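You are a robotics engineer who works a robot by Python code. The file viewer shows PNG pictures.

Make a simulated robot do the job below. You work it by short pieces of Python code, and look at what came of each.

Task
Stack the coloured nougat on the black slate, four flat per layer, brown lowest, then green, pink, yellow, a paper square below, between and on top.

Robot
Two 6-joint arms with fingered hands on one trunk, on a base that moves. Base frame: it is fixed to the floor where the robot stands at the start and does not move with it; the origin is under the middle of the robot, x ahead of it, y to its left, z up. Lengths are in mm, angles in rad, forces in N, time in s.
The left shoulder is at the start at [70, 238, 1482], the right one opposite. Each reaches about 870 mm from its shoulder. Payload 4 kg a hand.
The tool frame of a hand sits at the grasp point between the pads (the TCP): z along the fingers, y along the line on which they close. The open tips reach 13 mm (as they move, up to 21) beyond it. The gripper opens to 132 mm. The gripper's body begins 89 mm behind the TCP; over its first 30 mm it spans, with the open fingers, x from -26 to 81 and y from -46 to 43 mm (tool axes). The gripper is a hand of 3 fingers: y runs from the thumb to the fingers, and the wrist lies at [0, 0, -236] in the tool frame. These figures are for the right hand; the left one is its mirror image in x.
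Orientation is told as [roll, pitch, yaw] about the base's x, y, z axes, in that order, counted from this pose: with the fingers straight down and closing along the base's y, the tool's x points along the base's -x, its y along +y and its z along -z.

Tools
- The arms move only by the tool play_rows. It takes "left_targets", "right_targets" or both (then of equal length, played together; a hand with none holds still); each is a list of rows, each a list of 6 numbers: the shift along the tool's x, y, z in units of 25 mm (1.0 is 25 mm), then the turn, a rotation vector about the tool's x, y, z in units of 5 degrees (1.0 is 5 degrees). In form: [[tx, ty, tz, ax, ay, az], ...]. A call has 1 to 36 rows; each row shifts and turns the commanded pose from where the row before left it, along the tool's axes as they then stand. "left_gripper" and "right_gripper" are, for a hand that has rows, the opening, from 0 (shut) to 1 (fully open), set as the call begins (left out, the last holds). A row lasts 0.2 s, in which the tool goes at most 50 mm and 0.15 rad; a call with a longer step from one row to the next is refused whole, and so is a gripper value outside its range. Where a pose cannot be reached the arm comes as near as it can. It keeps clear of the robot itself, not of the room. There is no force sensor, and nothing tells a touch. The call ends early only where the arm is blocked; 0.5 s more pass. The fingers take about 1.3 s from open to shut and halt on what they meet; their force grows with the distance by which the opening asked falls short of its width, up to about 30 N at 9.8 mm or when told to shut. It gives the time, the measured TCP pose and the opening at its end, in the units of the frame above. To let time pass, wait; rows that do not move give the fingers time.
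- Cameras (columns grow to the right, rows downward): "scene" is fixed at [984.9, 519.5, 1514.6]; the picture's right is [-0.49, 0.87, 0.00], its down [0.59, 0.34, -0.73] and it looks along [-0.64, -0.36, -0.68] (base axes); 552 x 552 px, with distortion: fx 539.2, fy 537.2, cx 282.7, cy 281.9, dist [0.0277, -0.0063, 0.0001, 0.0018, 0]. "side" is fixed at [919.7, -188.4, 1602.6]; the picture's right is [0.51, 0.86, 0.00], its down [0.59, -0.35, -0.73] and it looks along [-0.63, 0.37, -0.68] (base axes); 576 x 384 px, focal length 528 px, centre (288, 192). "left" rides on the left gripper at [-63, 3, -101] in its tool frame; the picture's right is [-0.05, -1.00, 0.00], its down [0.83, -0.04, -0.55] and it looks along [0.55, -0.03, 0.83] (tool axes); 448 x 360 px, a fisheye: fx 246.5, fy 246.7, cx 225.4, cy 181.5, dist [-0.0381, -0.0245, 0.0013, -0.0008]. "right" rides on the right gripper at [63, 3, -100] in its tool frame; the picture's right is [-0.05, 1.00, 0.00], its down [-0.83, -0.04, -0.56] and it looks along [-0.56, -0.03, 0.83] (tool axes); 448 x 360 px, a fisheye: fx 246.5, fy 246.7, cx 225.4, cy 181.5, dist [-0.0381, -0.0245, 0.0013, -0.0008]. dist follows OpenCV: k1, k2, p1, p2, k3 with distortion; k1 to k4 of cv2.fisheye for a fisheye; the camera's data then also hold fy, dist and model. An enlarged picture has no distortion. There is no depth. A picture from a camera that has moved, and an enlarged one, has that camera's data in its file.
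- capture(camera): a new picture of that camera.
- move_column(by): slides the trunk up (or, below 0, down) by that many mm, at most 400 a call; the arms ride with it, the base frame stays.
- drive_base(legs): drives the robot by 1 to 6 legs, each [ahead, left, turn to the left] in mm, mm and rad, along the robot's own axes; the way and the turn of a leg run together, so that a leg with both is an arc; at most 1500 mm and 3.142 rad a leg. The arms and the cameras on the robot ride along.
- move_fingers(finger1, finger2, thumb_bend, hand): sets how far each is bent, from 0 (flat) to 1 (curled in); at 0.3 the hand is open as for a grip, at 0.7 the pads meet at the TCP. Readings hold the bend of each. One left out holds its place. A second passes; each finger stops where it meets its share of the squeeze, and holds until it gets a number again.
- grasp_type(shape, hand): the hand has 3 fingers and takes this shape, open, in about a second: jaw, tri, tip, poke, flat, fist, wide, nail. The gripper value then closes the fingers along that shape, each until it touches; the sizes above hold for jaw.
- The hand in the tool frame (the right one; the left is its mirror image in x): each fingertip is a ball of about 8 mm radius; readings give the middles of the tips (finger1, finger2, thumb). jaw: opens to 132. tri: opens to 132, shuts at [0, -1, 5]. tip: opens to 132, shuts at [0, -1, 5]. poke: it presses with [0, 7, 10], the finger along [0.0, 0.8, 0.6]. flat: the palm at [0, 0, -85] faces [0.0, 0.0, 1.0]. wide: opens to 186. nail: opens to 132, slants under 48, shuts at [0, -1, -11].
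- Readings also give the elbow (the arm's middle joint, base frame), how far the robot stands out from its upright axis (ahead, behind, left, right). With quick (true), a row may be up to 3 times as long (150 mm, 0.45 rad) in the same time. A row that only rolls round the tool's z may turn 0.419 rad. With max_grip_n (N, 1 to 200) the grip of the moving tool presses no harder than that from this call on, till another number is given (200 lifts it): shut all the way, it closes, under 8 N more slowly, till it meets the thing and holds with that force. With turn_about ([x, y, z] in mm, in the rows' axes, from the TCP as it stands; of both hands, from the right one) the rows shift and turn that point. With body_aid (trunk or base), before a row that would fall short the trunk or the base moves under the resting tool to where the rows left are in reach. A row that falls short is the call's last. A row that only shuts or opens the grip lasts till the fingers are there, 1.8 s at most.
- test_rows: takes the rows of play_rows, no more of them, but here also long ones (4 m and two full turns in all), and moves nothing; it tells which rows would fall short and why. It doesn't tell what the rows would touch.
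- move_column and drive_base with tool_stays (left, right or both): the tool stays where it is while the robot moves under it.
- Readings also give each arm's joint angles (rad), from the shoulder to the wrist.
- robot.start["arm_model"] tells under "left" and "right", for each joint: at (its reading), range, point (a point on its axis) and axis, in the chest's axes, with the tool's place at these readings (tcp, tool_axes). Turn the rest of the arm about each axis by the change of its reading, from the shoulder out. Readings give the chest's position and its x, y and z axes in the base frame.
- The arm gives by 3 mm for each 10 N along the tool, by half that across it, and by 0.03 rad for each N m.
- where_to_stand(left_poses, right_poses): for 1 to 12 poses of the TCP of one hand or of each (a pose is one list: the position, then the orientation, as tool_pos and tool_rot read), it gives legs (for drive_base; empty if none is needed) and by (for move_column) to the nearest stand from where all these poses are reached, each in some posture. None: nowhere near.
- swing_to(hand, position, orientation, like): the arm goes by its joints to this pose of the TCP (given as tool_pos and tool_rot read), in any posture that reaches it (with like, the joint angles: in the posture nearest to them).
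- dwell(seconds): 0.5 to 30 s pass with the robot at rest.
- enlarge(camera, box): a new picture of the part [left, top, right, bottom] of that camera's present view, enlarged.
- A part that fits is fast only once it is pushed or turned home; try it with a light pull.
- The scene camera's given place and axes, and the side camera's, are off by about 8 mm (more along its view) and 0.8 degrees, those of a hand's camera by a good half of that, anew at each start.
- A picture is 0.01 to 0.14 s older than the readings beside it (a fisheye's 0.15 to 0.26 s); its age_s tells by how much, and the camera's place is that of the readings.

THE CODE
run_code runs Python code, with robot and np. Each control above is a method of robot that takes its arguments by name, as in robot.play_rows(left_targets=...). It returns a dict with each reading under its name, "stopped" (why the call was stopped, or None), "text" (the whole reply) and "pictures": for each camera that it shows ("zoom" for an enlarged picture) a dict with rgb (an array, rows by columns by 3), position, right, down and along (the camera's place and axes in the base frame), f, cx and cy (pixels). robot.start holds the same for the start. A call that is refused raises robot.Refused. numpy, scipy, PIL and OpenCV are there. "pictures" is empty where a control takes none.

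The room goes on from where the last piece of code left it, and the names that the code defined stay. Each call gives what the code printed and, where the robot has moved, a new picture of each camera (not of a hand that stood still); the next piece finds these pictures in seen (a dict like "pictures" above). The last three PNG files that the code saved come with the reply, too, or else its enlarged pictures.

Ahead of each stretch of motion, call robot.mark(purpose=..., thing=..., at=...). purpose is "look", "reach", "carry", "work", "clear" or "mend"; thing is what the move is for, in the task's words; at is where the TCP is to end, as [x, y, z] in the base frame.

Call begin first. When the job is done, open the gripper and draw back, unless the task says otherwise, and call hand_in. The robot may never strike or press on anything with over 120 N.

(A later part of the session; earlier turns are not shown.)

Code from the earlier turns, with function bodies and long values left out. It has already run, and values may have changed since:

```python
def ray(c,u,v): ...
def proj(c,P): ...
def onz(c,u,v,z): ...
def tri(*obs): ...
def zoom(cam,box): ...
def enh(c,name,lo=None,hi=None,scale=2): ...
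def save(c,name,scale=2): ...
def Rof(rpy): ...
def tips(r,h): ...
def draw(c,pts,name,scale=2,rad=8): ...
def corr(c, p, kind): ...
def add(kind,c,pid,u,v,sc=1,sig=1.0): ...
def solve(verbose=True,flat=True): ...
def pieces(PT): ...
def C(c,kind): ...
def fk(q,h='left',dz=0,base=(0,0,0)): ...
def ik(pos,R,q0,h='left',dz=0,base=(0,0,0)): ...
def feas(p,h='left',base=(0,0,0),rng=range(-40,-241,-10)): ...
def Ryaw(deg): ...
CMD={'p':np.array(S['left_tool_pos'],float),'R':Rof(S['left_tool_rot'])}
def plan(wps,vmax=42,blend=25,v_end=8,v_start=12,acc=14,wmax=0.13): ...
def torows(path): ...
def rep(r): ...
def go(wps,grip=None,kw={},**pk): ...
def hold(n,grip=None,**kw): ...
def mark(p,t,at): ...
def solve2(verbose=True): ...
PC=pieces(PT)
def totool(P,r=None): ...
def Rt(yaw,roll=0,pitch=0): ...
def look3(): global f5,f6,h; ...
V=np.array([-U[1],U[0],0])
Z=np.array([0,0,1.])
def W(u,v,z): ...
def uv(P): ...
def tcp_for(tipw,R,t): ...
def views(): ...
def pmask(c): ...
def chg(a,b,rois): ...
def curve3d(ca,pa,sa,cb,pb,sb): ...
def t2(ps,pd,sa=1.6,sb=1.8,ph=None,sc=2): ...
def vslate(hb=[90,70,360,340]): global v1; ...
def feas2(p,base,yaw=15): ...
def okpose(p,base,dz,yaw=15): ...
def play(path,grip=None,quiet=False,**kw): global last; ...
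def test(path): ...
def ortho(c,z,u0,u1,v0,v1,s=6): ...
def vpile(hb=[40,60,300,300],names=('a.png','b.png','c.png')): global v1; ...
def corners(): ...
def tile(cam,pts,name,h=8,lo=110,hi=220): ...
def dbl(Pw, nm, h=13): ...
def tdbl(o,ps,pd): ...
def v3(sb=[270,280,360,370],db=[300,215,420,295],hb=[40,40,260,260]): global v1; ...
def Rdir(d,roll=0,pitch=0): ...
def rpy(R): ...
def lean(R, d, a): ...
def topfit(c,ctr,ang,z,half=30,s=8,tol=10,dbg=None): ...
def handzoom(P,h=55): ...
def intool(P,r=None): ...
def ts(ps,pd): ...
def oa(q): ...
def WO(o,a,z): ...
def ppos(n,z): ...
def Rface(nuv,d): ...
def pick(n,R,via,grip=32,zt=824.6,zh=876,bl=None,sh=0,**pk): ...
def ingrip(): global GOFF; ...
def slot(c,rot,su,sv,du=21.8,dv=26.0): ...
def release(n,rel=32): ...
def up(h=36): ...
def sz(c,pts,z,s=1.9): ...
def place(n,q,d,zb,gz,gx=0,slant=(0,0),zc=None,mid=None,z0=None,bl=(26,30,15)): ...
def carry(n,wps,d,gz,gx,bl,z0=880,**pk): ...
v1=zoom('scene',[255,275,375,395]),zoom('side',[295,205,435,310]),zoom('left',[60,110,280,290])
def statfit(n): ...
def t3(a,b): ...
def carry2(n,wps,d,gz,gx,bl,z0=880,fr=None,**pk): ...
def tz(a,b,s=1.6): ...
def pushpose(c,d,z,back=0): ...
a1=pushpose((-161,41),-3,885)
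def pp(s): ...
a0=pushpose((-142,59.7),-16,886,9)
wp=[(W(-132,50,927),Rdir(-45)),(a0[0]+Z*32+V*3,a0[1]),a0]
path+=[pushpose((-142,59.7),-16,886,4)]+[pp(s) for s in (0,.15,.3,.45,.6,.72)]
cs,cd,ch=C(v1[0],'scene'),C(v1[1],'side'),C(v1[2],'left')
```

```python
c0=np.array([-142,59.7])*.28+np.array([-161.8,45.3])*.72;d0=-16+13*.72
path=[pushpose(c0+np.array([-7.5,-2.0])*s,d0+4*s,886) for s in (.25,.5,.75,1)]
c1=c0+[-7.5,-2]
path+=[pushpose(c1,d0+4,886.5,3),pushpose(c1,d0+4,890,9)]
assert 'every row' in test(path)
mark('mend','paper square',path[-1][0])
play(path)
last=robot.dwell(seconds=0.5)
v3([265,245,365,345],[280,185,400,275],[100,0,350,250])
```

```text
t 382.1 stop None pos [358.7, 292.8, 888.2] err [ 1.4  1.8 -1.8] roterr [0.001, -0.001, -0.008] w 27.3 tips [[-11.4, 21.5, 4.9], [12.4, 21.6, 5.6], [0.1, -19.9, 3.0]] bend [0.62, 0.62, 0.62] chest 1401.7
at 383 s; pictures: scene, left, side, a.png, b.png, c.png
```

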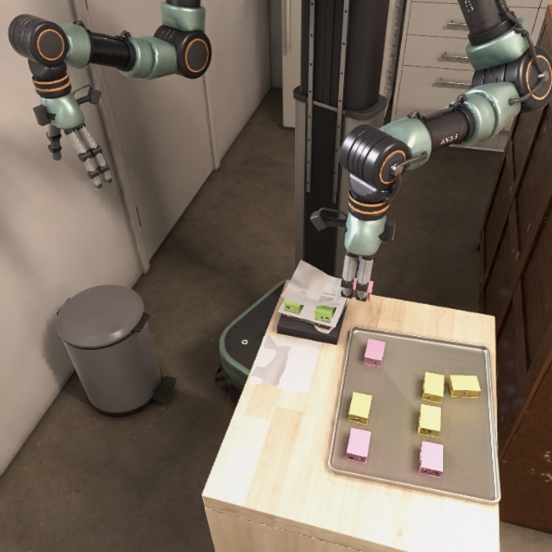

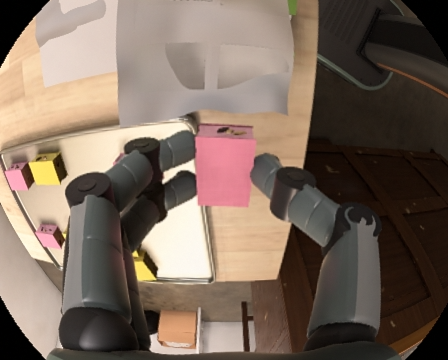

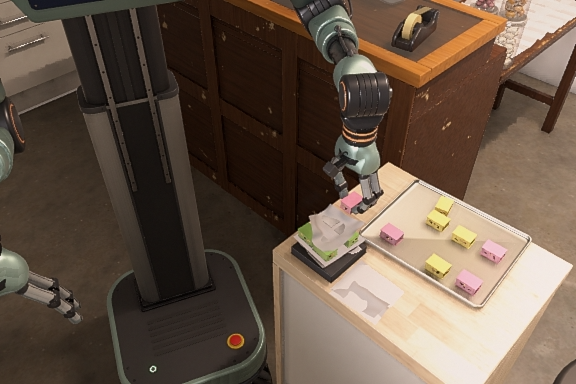

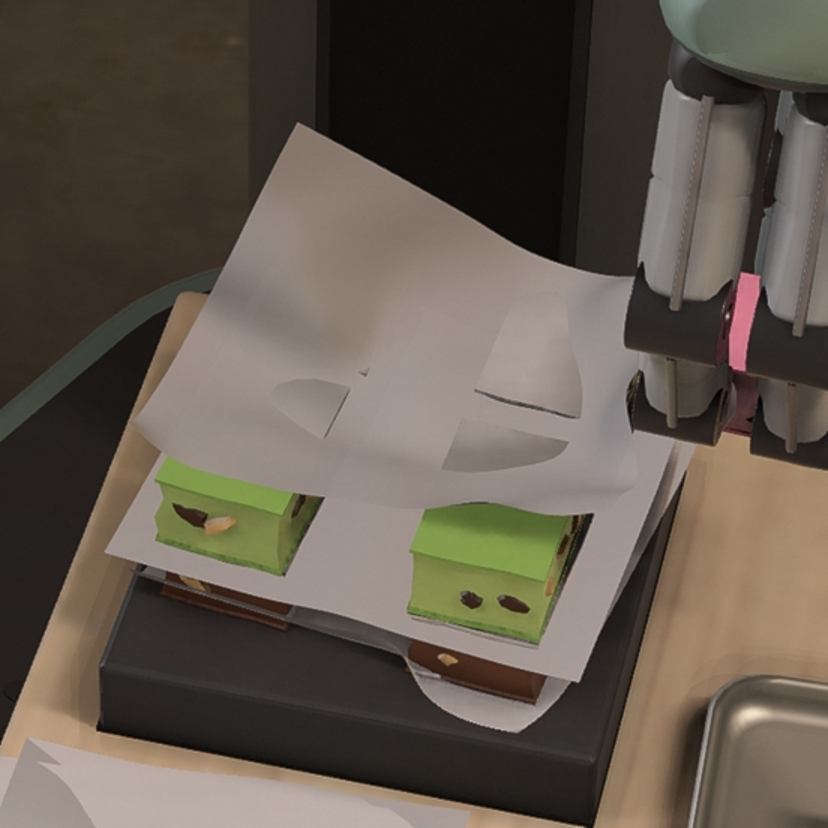

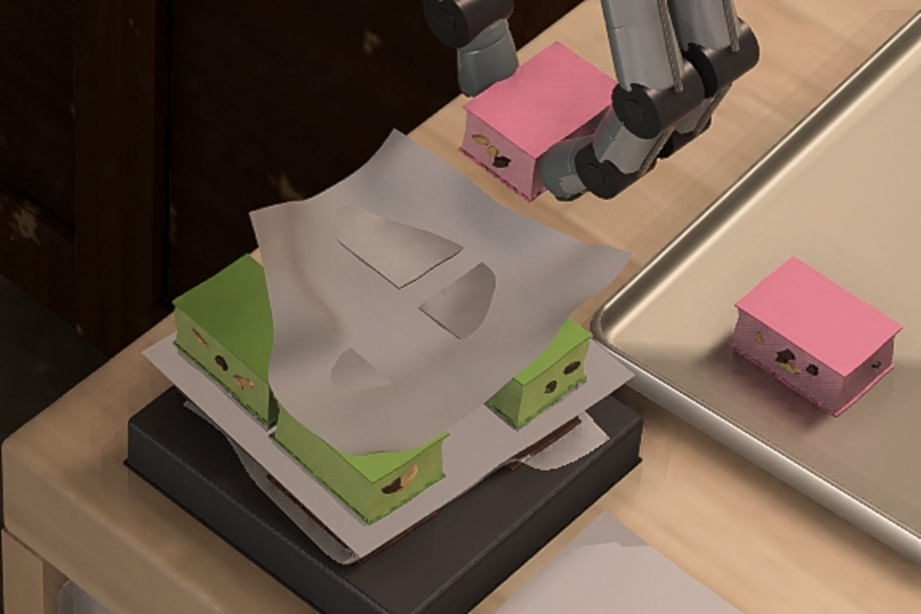

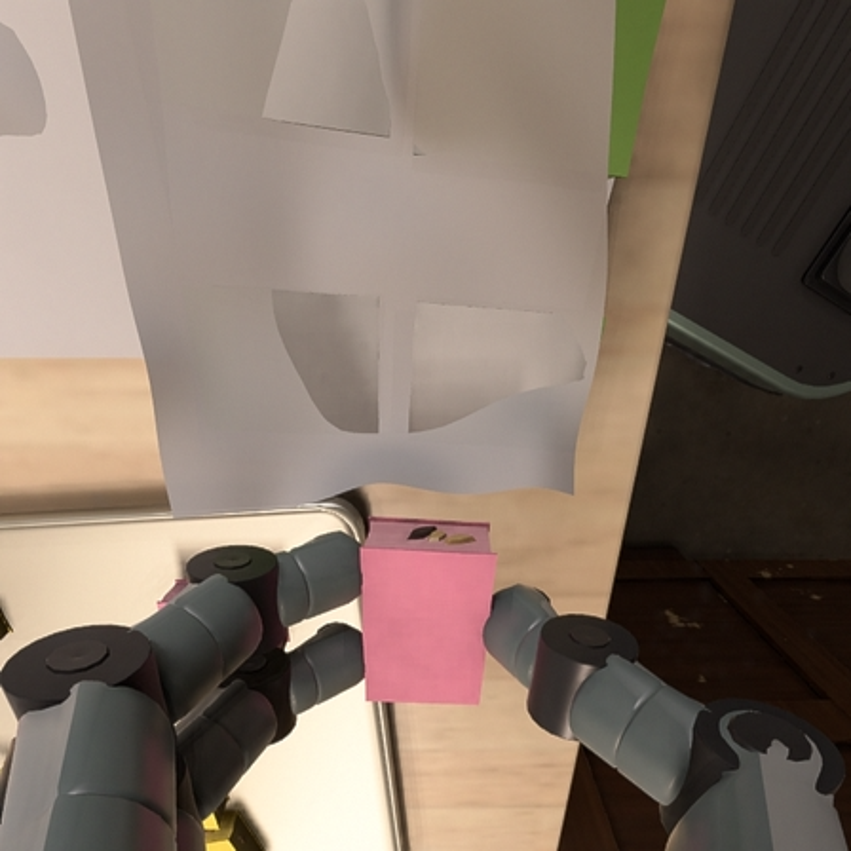

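```python
cs,cd,ch=C(v1[0],'scene'),C(v1[1],'side'),C(v1[2],'left')
nr=t3((298,122),(249,212));nl=t2(None,(394,128),1.5,1.6,(574,494),1.9);fl=t2(None,(631,253),1.5,1.6,(174,516),1.9)
print('fr/far edge');curve3d(cs,[(132,421),(170,456),(540,512)],1.5,cd,[(275,405),(305,440),(350,453),(400,450),(450,428),(520,372),(580,310),(631,253)],1.6)
print('right edge');curve3d(cs,[(255,210),(225,275),(200,320),(165,378),(145,405)],1.5,cd,[(249,212),(265,270),(273,320),(270,370),(278,405),(305,440),(350,453)],1.6)
print('near edge');curve3d(cd,[(300,200),(340,183),(370,162)],1.6,ch,[(614,0),(610,180),(604,300),(585,390),(576,440),(574,494)],1.9)
print('left edge');curve3d(cd,[(450,170),(500,205),(560,235),(600,247)],1.6,ch,[(574,494),(520,489),(450,492),(385,484),(310,502),(240,510),(174,516)],1.9)
```

```text
[-182.9  -28.5  906.3] [np.float64(0.1), np.float64(0.1)]
[-194.6   46.9  876.8] [np.float64(0.7), np.float64(0.7)]
[-112.5   49.1  884.2] [np.float64(0.3), np.float64(0.3)]
fr/far edge
(132, 421) [370.6 451.8] [-120.8  -47.1  874.9] 0.0
(170, 456) [398.7 450.1] [-118.2  -38.4  870.1] 0.3
(540, 512) [597.6 290.4] [-113.7   37.6  877.5] 0.0
right edge
(255, 210) [267.4 285.2] [-170.2  -34.4  891.8] 0.0
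(225, 275) [271.7 341.4] [-163.6  -39.1  878.3] 0.0
(200, 320) [272.8 382.3] [-159.   -43.3  868.9] 0.0
(165, 378) [297.3 430.1] [-146.   -47.3  863.3] 0.0
(145, 405) [330.1 447.3] [-133.7  -48.1  867. ] 0.0
near edge
(300, 200) [608.2 216.5] [-191.2    2.   882.7] 0.0
(340, 183) [590.5 363.8] [-195.    23.6  871.1] 0.0
(370, 162) [578. 429.] [-194.3   35.5  871.5] 0.0
left edge
(450, 170) [480.4 490.7] [-174.7   47.4  873.6] 0.0
(500, 205) [387.  484.2] [-154.8   45.4  875.3] 0.0
(560, 235) [304.8 502.6] [-136.6   50.   873.1] 0.0
(600, 247) [233.6 510.6] [-122.8   49.7  878.8] 0.0
at 383 s; pictures: none, as the robot has not moved
```

```python
def settle(q,zb,gz,gx,tol=0.7):
    """final touch-down: correct the reading so that the piece's bottom ends at zb without pressing"""
    R=CMD['R'];P=np.array(last['left_tool_pos'])+R[:,0]*gx-Z*gz;d=W(q[0],q[1],zb)-P
    if abs(d[2])>tol or np.linalg.norm(d[:2])>1.6:
        d[:2]*=0.7;play([(CMD['p']+d,R)],quiet=True)
    print('settled at',uv(np.array(last['left_tool_pos'])+R[:,0]*gx-Z*gz),'w',last['left_gripper_width'])
SL={k:slot((-160.3,1.0),-3,*s) for k,s in dict(FR=(1,-1),NR=(-1,-1),FL=(1,1),NL=(-1,1)).items()};print(SL)
q=SL['FR'];gz,gx=16.8,1.2
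carry2('r0c1',[(-140,40,900),(q[0]-4,q[1]+6,897),(q[0]-4,q[1]+2,876),(q[0]-1,q[1]+.5,866),(q[0],q[1],862.5)],-93,gz,gx,[14,20,12,5,3],z0=910,fr=[.5])
settle(q,860,gz,gx)
v3([265,245,365,345],[280,185,400,275],[100,20,350,270])
```

```text
{'FR': array([-139.9,  -26.1]), 'NR': array([-183.4,  -23.8]), 'FL': array([-137.2,   25.8]), 'NL': array([-180.7,   28.1])}
17 piece at [-140.   -24.4  862. ] want [-139.9  -26.1  862.5] w 27.3
settled at [-139.5  -25.1  860.7] w 27.3
at 387 s; pictures: scene, left, side, a.png, b.png, c.png
```

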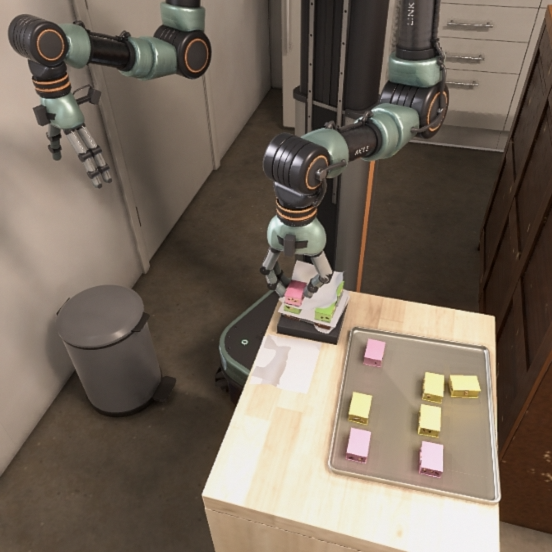

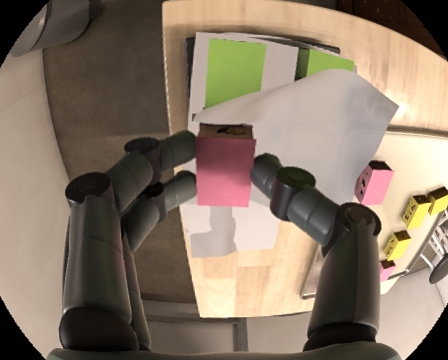

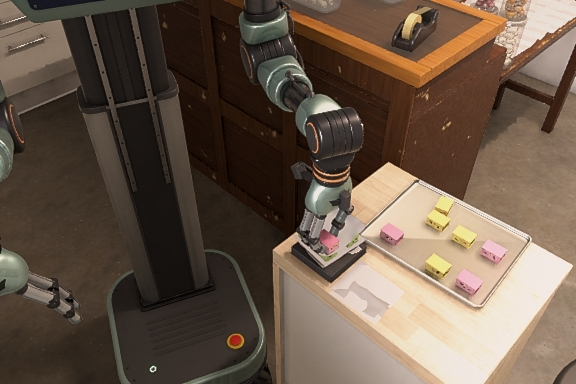

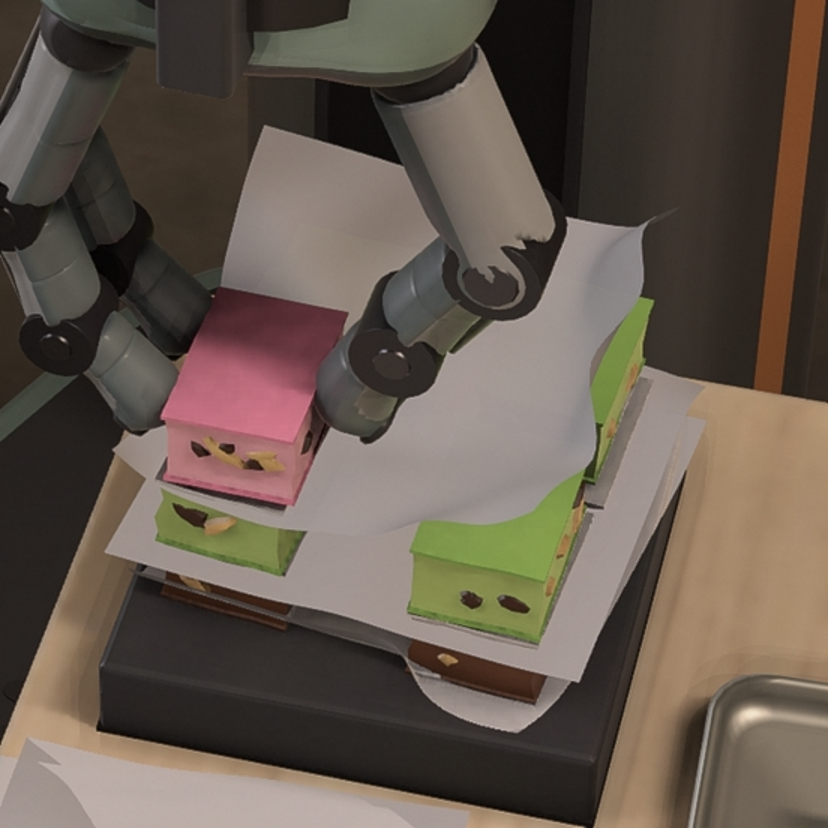

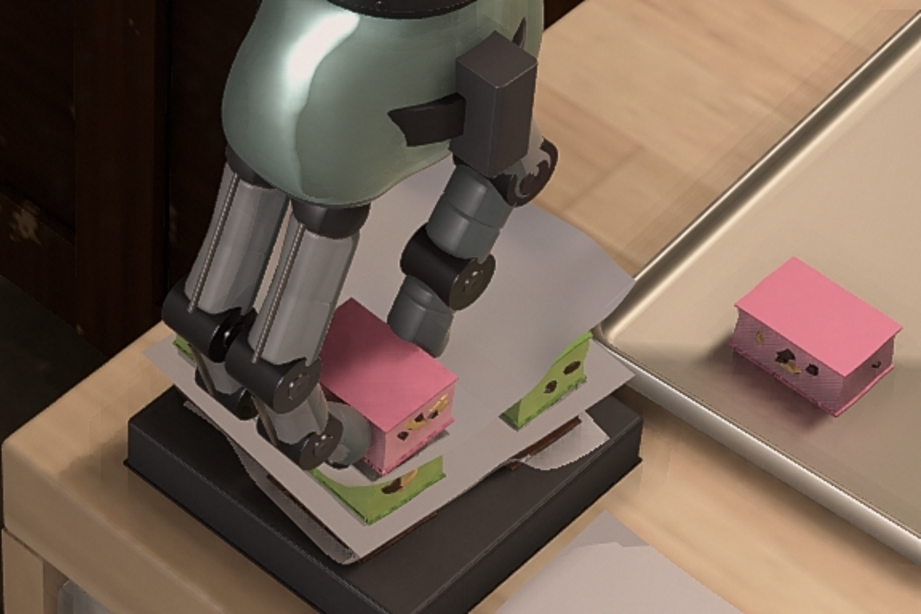

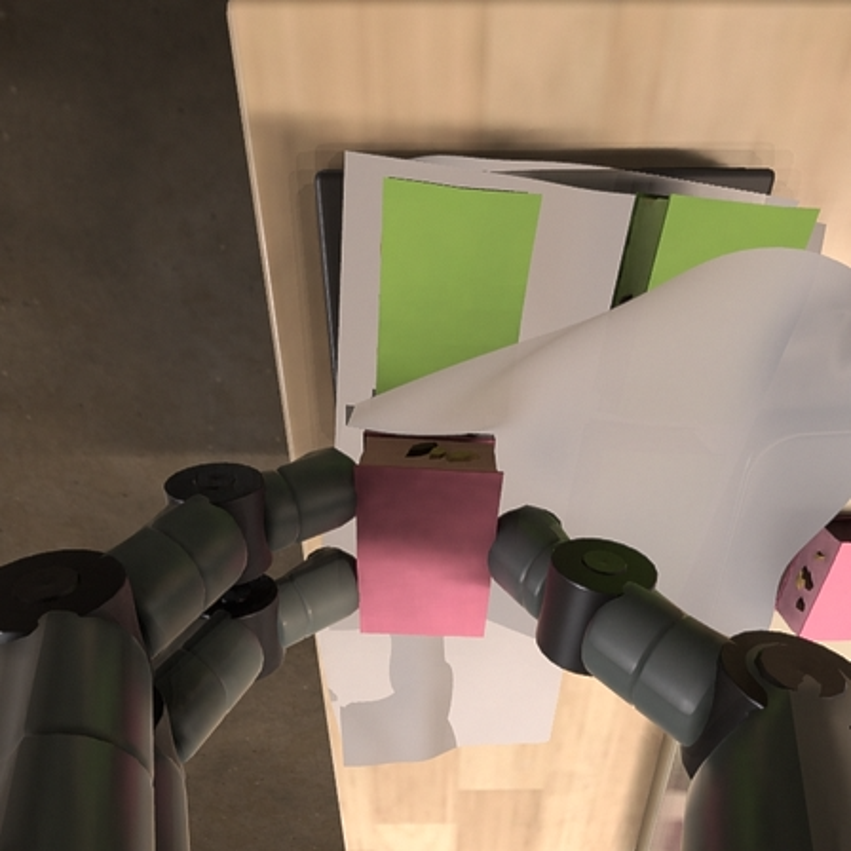

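```python
n='r3c1';o=statfit(n);print(o);PC[n]['c']=W(*np.mean([x[0] for x in o],0));PC[n]['ang']=float(np.mean([x[1] for x in o]))
R=Rt(PC[n]['ang']-180)
release('r0c1')
pick(n,R,[up(44),(W(-115,70,920),Rdir(-91))],bl=[18,30])
last=robot.dwell(seconds=0.5)
g=ingrip();print(last['left_fingertips'])
v3([265,245,365,345],[280,185,400,275],[100,20,350,270])
```

```text
[(array([-90.1, 118.2, 823. ]), np.float64(13.932691684910305), (np.float64(40.0), np.float64(27.875))), (array([-90.2, 118.3, 823. ]), np.float64(14.124503711919342), (np.float64(39.875), np.float64(27.75)))]
w 27.2 [-89.5 119.3 825.7] aim [-89.1 117.7 824.6]
in tool [0.9 0.1 2.7] dang -1.6 (np.float64(39.375), np.float64(25.75))
[[-11.4, 20.1, 4.9], [12.1, 19.7, 5.7], [-0.6, -21.4, 3.0]]
at 392 s; pictures: scene, left, side, a.png, b.png, c.png
```

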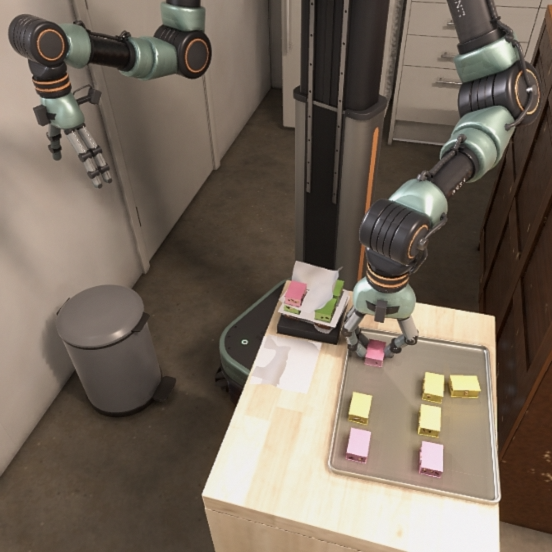

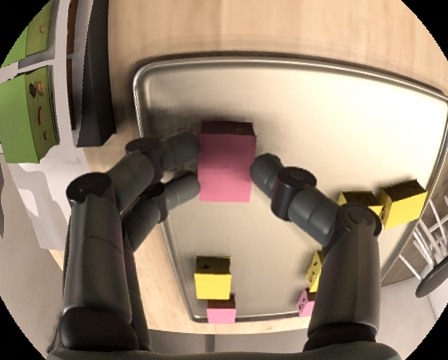

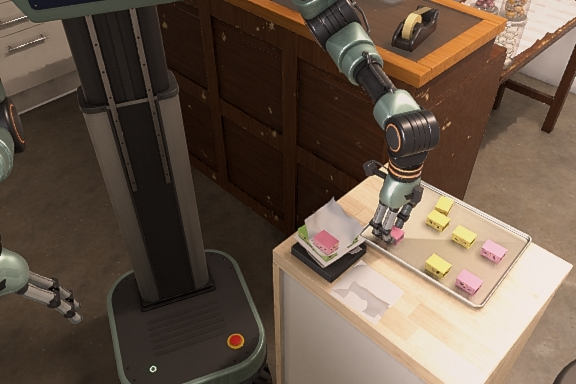

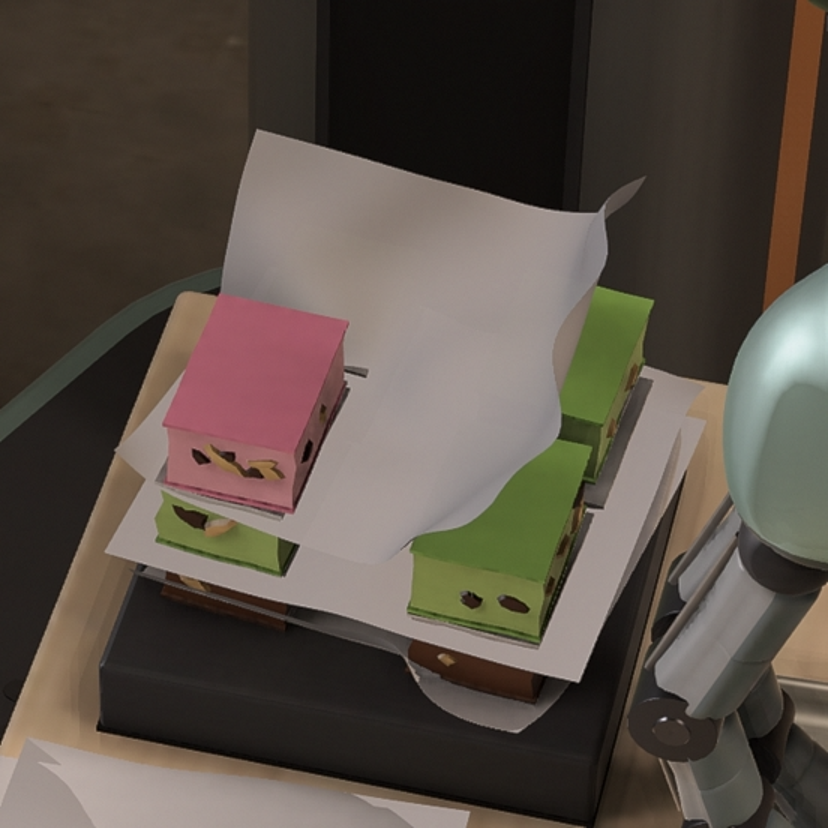

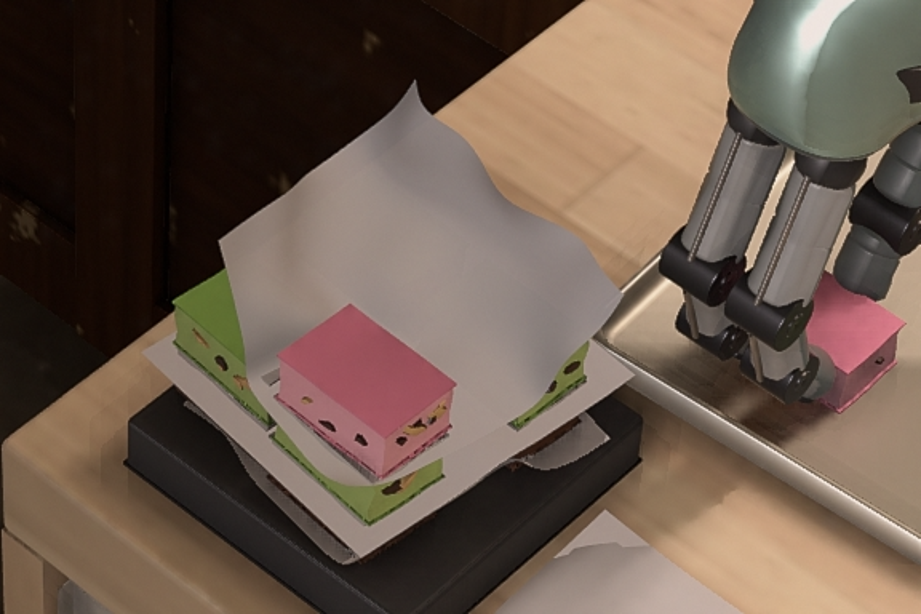

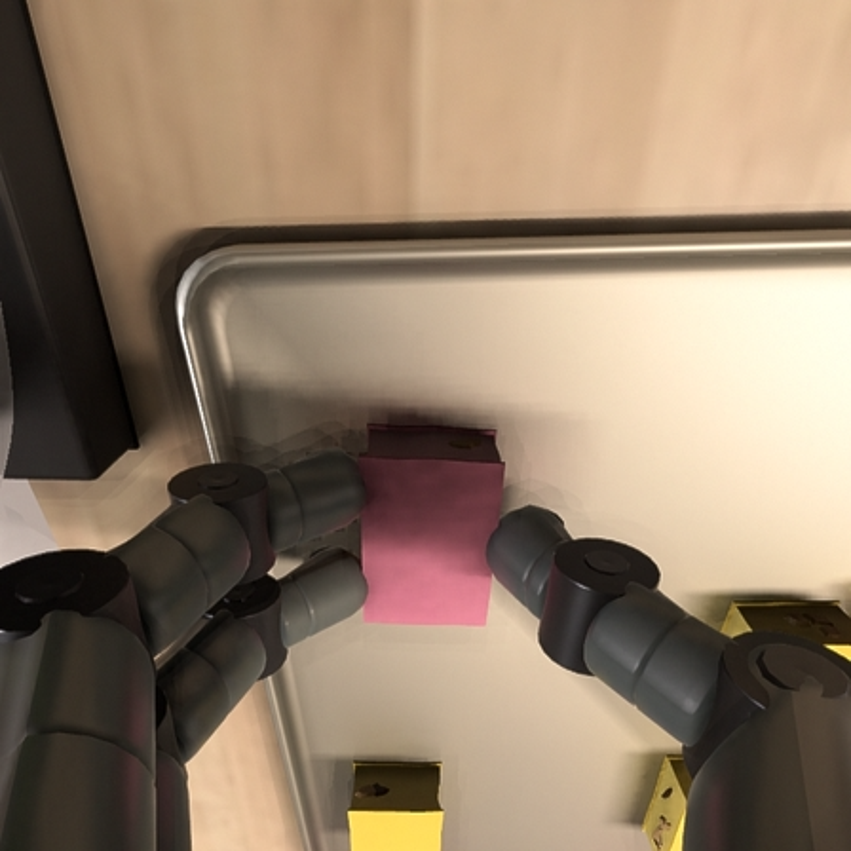

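```python
cs,cd,ch=C(v1[0],'scene'),C(v1[1],'side'),C(v1[2],'left')
print('pinkFR');P=np.array([t3((221,293),(276,358)),t3((350,321),(351,304)),t3((293,450),(458,383)),t3((164,425),(384,441))]);print(P.mean(0),np.degrees(np.arctan2(*((P[2]+P[3]-P[0]-P[1])[1::-1]))))
nr=t3((257,129),(218,241));nl=t3((646,175),(415,79));fl=t3((405,545),(622,296))
print('right edge');curve3d(cs,[(235,210),(222,285),(178,378),(118,451)],1.5,cd,[(218,241),(233,290),(243,345),(250,390),(280,440),(320,473),(370,486)],1.6)
print('near edge');curve3d(cs,[(350,153),(450,183),(540,208),(598,212)],1.5,cd,[(218,241),(280,198),(340,150),(380,120),(405,97),(415,79)],1.6)
print('left edge');curve3d(cs,[(607,250),(570,310),(555,370),(560,425),(500,490),(450,528)],1.5,cd,[(415,79),(428,112),(470,145),(500,195),(530,213),(580,238),(600,270),(622,296)],1.6)
print(uv(last['left_tool_pos']))
```

```text
pinkFR
[-161.6  -39.7  874.4] [np.float64(0.5), np.float64(0.5)]
[-159.6  -11.6  875.2] [np.float64(0.2), np.float64(0.2)]
[-119.7  -13.6  876.1] [np.float64(0.0), np.float64(0.0)]
[-121.7  -40.9  874. ] [np.float64(0.4), np.float64(0.4)]
[-140.6  -26.5  874.9] -2.3045240006977847
[-185.3  -37.8  900.3] [np.float64(0.0), np.float64(0.0)]
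[-186.5   43.1  904.3] [np.float64(0.0), np.float64(0.0)]
[-90.1  19.3 896.7] [np.float64(7.5), np.float64(7.5)]
right edge
(235, 210) [235.  301.2] [-176.3  -40.2  885.2] 0.1
(222, 285) [244.7 356.1] [-170.8  -41.6  868.7] 0.1
(178, 378) [274.4 430.6] [-154.4  -46.9  855.6] 0.1
(118, 451) [357.  482.6] [-121.9  -50.6  864.6] 0.0
near edge
(350, 153) [261.5 210.8] [-187.2  -18.5  896.3] 0.0
(450, 183) [296.3 185. ] [-192.5    1.7  887.9] 0.0
(540, 208) [326.4 160.9] [-197.5   20.   880.7] 0.0
(598, 212) [361.  134.2] [-195.8   32.4  883.8] 0.0
left edge
(607, 250) [453.8 132.3] [-168.3   39.   899. ] 0.1
(570, 310) [488.7 176.1] [-152.    34.9  896.3] 0.1
(555, 370) [527.3 211.4] [-137.9   34.9  892.8] 0.0
(560, 425) [571.1 233.6] [-125.3   38.6  890.5] 0.0
(500, 490) [613.8 286.3] [-104.5   31.1  891. ] 0.0
(450, 528) [622. 296.] [-95.7  25.2 892.8] 4.0
[-89.5 119.3 825.7]
at 392 s; pictures: none, as the robot has not moved
```

```python
q=np.array([-184.3,-24.6]);gz,gx=20.0,0.9
carry2('r3c1',[(-120,60,912),(-148,-20,910),(-153,-24,882),(q[0]-1.2,q[1],881),(q[0],q[1],863)],-92.5,gz,gx,[26,25,14,10,4],z0=905,fr=[.5])
settle(q,860.2,gz,gx)
v3([265,245,365,345],[280,185,400,275],[100,20,350,270])
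```

```text
13 piece at [-185.8  -23.6  862.4] want [-184.3  -24.6  863. ] w 26.9
settled at [-182.8  -23.4  860.3] w 26.9
at 396 s; pictures: scene, left, side, a.png, b.png, c.png
```

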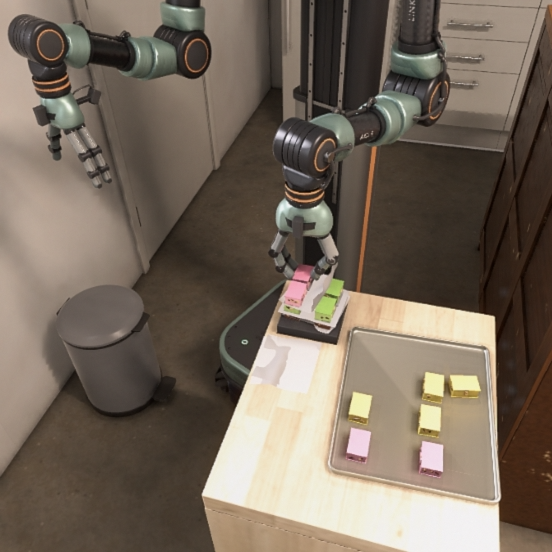

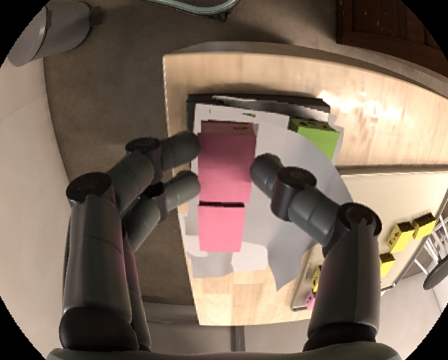

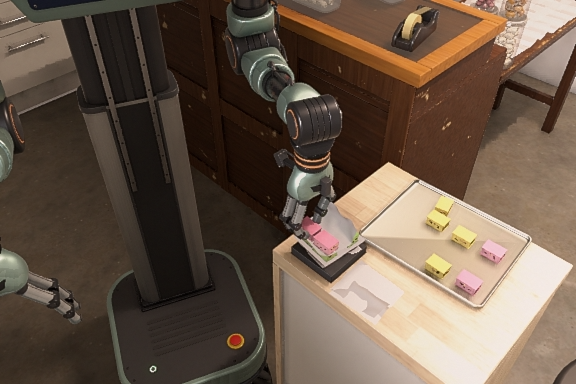

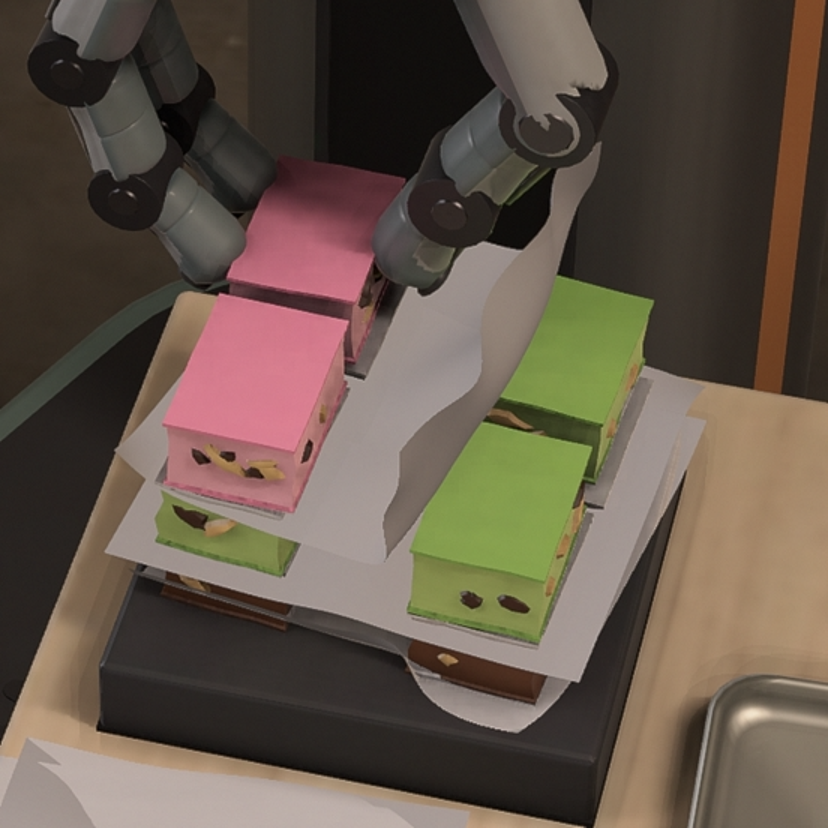

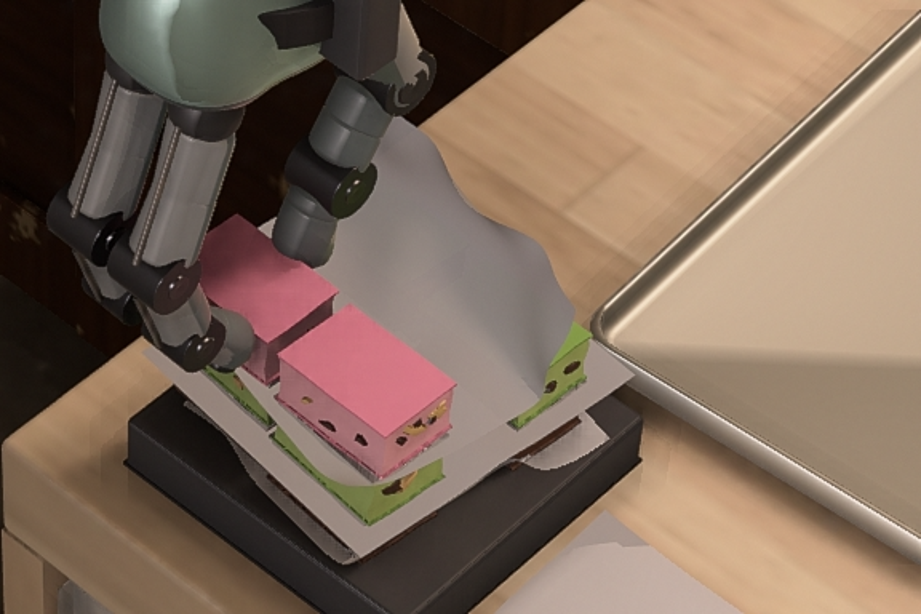

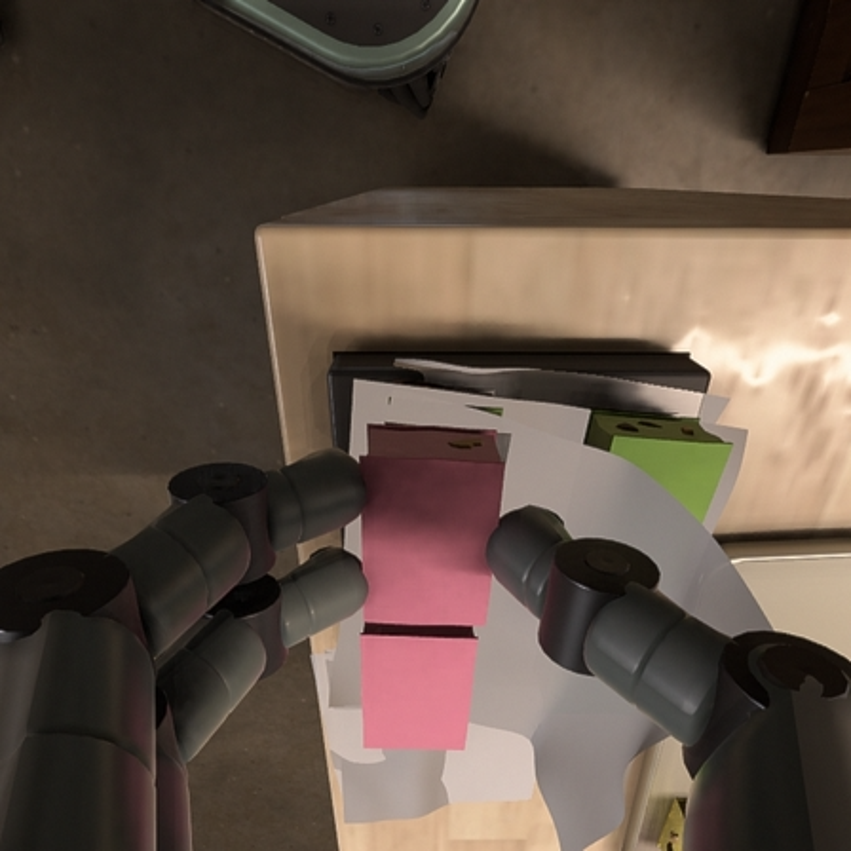

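```python
n='r3c0';R=Rt(PC[n]['ang']-180)
release('r3c1')
pick(n,R,[up(50),(W(-70,15,930),Rdir(-91))],bl=[18,40])
last=robot.dwell(seconds=0.5)
g=ingrip();print(last['left_fingertips'])
v3([265,245,365,345],[280,185,400,275],[100,20,350,270])
```

```text
w 26.5 [ 83.  119.2 824.1] aim [ 82.5 120.4 824.6]
in tool [-1.5  1.1  1.2] dang -1.1 (np.float64(39.5), np.float64(27.125))
[[-11.9, 20.6, 5.6], [11.6, 19.6, 5.4], [-0.3, -21.1, 2.8]]
at 402 s; pictures: scene, left, side, a.png, b.png, c.png
```

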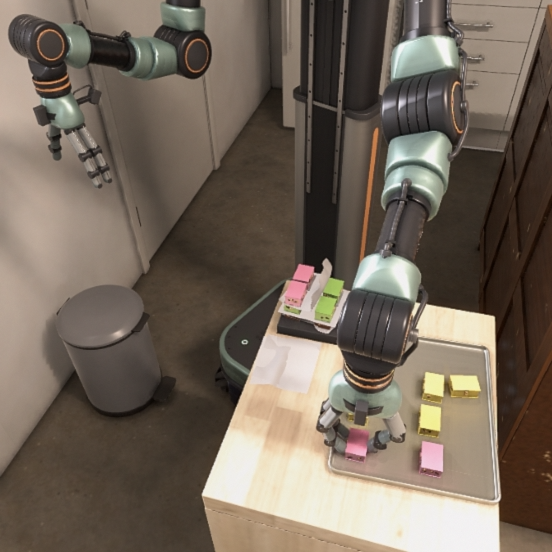

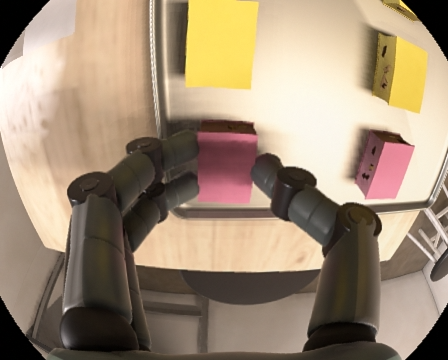

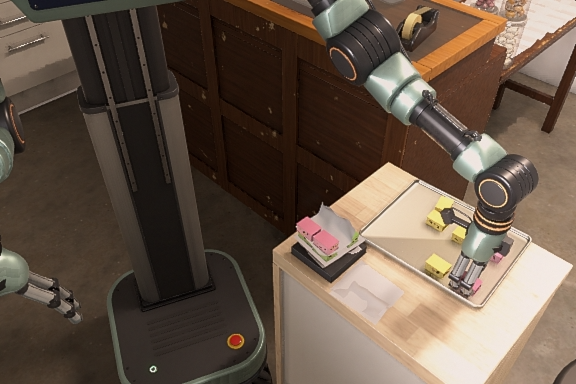

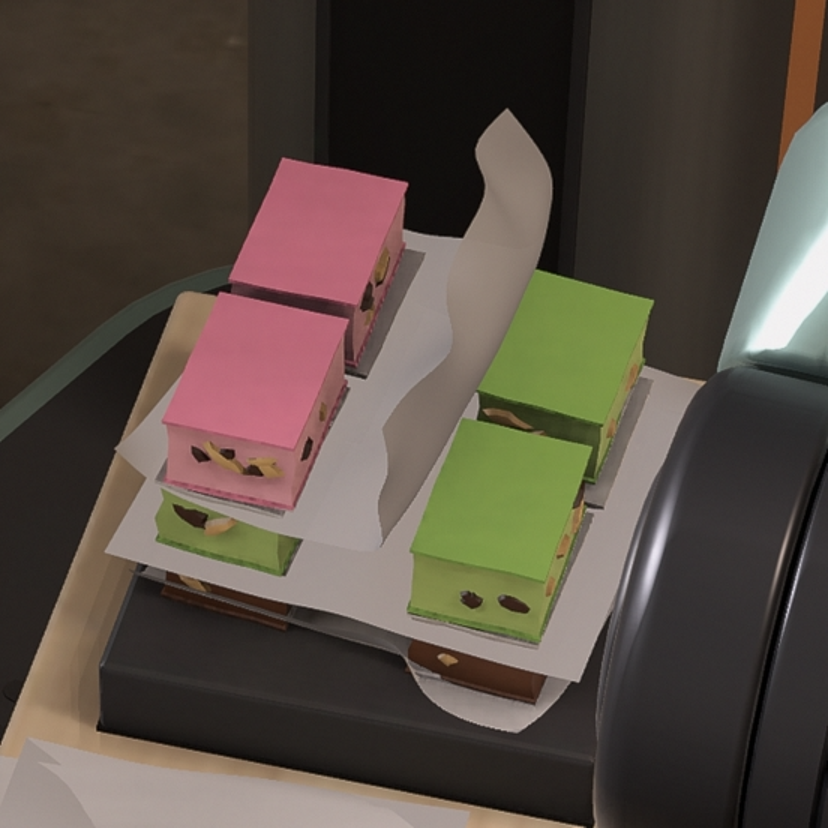

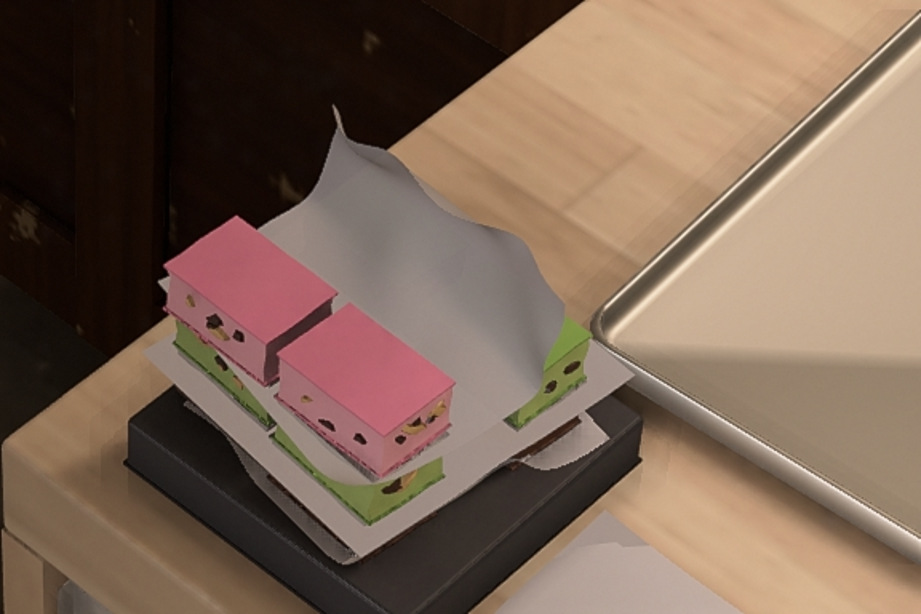

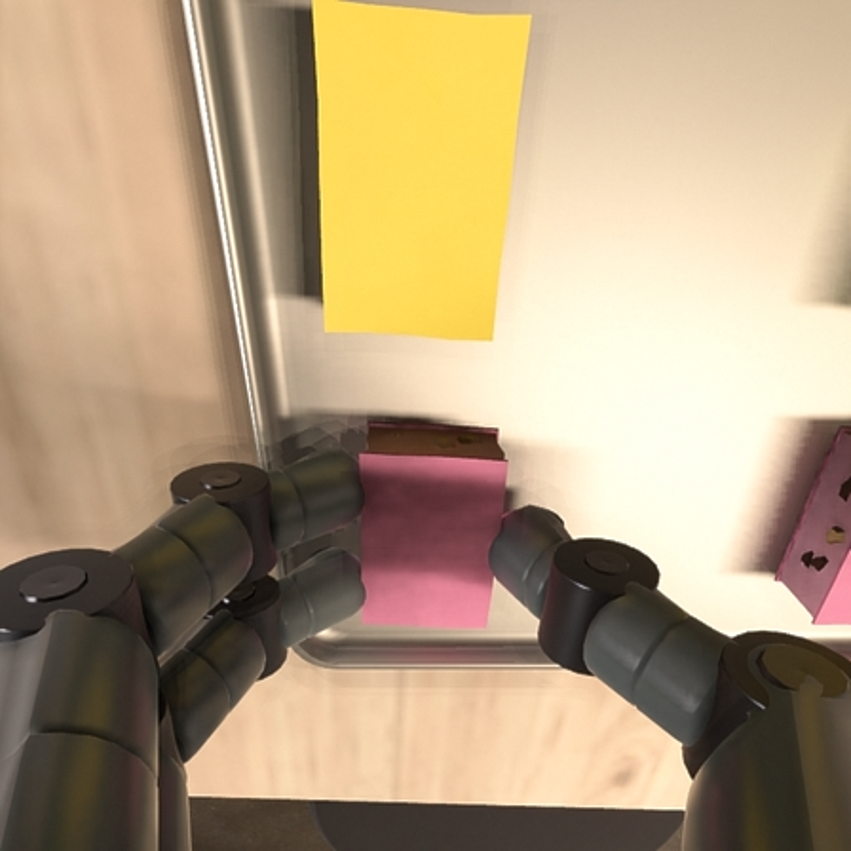

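```python
cs,cd,ch=C(v1[0],'scene'),C(v1[1],'side'),C(v1[2],'left')
print('pinkFR');P=np.array([t3((221,292),(276,358)),t3((349,319),(351,303)),t3((293,447),(457,382)),t3((163,423),(384,441))]);print(P.mean(0),np.degrees(np.arctan2(*((P[2]+P[3]-P[0]-P[1])[1::-1]))))
print('pinkNR');P=np.array([t3((283,157),(163,266)),t3((409,183),(236,214)),t3((356,306),(338,294)),t3((230,279),(265,346))]);print(P.mean(0),np.degrees(np.arctan2(*((P[2]+P[3]-P[0]-P[1])[1::-1]))))
nl=t3((507,108),(333,103))
print('left edge');curve3d(cs,[(476,150),(484,190),(448,280),(450,345),(385,425),(387,470),(378,520)],1.5,cd,[(333,103),(345,138),(390,152),(430,195),(470,220),(520,236),(545,280),(565,305),(560,335)],1.6)
```

```text
pinkFR
[-161.5  -39.7  874.6] [np.float64(0.6), np.float64(0.6)]
[-159.5  -11.8  875.8] [np.float64(0.2), np.float64(0.2)]
[-120.   -13.7  876.5] [np.float64(0.1), np.float64(0.1)]
[-121.6  -41.2  874.5] [np.float64(0.5), np.float64(0.5)]
[-140.6  -26.6  875.3] -2.405552441613573
pinkNR
[-205.8  -37.5  875.2] [np.float64(0.2), np.float64(0.2)]
[-204.5   -9.4  875.5] [np.float64(0.2), np.float64(0.2)]
[-164.4  -11.5  875.2] [np.float64(0.1), np.float64(0.1)]
[-166.3  -38.9  874.6] [np.float64(0.3), np.float64(0.3)]
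[-185.2  -24.3  875.1] -2.5034641913335505
[-190.7   13.3  912.5] [np.float64(0.2), np.float64(0.2)]
left edge
(476, 150) [350.6 139.7] [-180.4    9.1  908.7] 0.0
(484, 190) [391.3 153.4] [-169.3   13.2  908.4] 0.0
(448, 280) [454.5 210.3] [-144.9   11.4  905.3] 0.0
(450, 345) [518.8 235.6] [-126.4   16.   905.7] 0.0
(385, 425) [562.  301.2] [-104.8    8.1  902.6] 0.0
(387, 470) [560.7 331. ] [-104.5    8.8  890.8] 0.0
(378, 520) [560. 335.] [-103.     9.6  883.8] 4.1
at 402 s; pictures: none, as the robot has not moved
```

```python
q=np.array([-137.3,25.8]);gz,gx=18.4,-1.5
carry2('r3c0',[(-70,10,914),(-138,-17,912),(-138,-12,896),(-137.5,1,888),(-137.3,14,879),(q[0],q[1]-3,871),(q[0],q[1],862.8)],-92.5,gz,gx,[26,35,10,7,6,6,4],z0=880,fr=[.5])
settle(q,860.0,gz,gx)
v3([265,245,365,345],[280,185,400,275],[100,20,350,270])
```

```text
14 piece at [-136.4   26.1  861.4] want [-137.3   25.8  862.8] w 25.7
settled at [-137.2   25.4  860. ] w 25.7
at 406 s; pictures: scene, left, side, a.png, b.png, c.png
```

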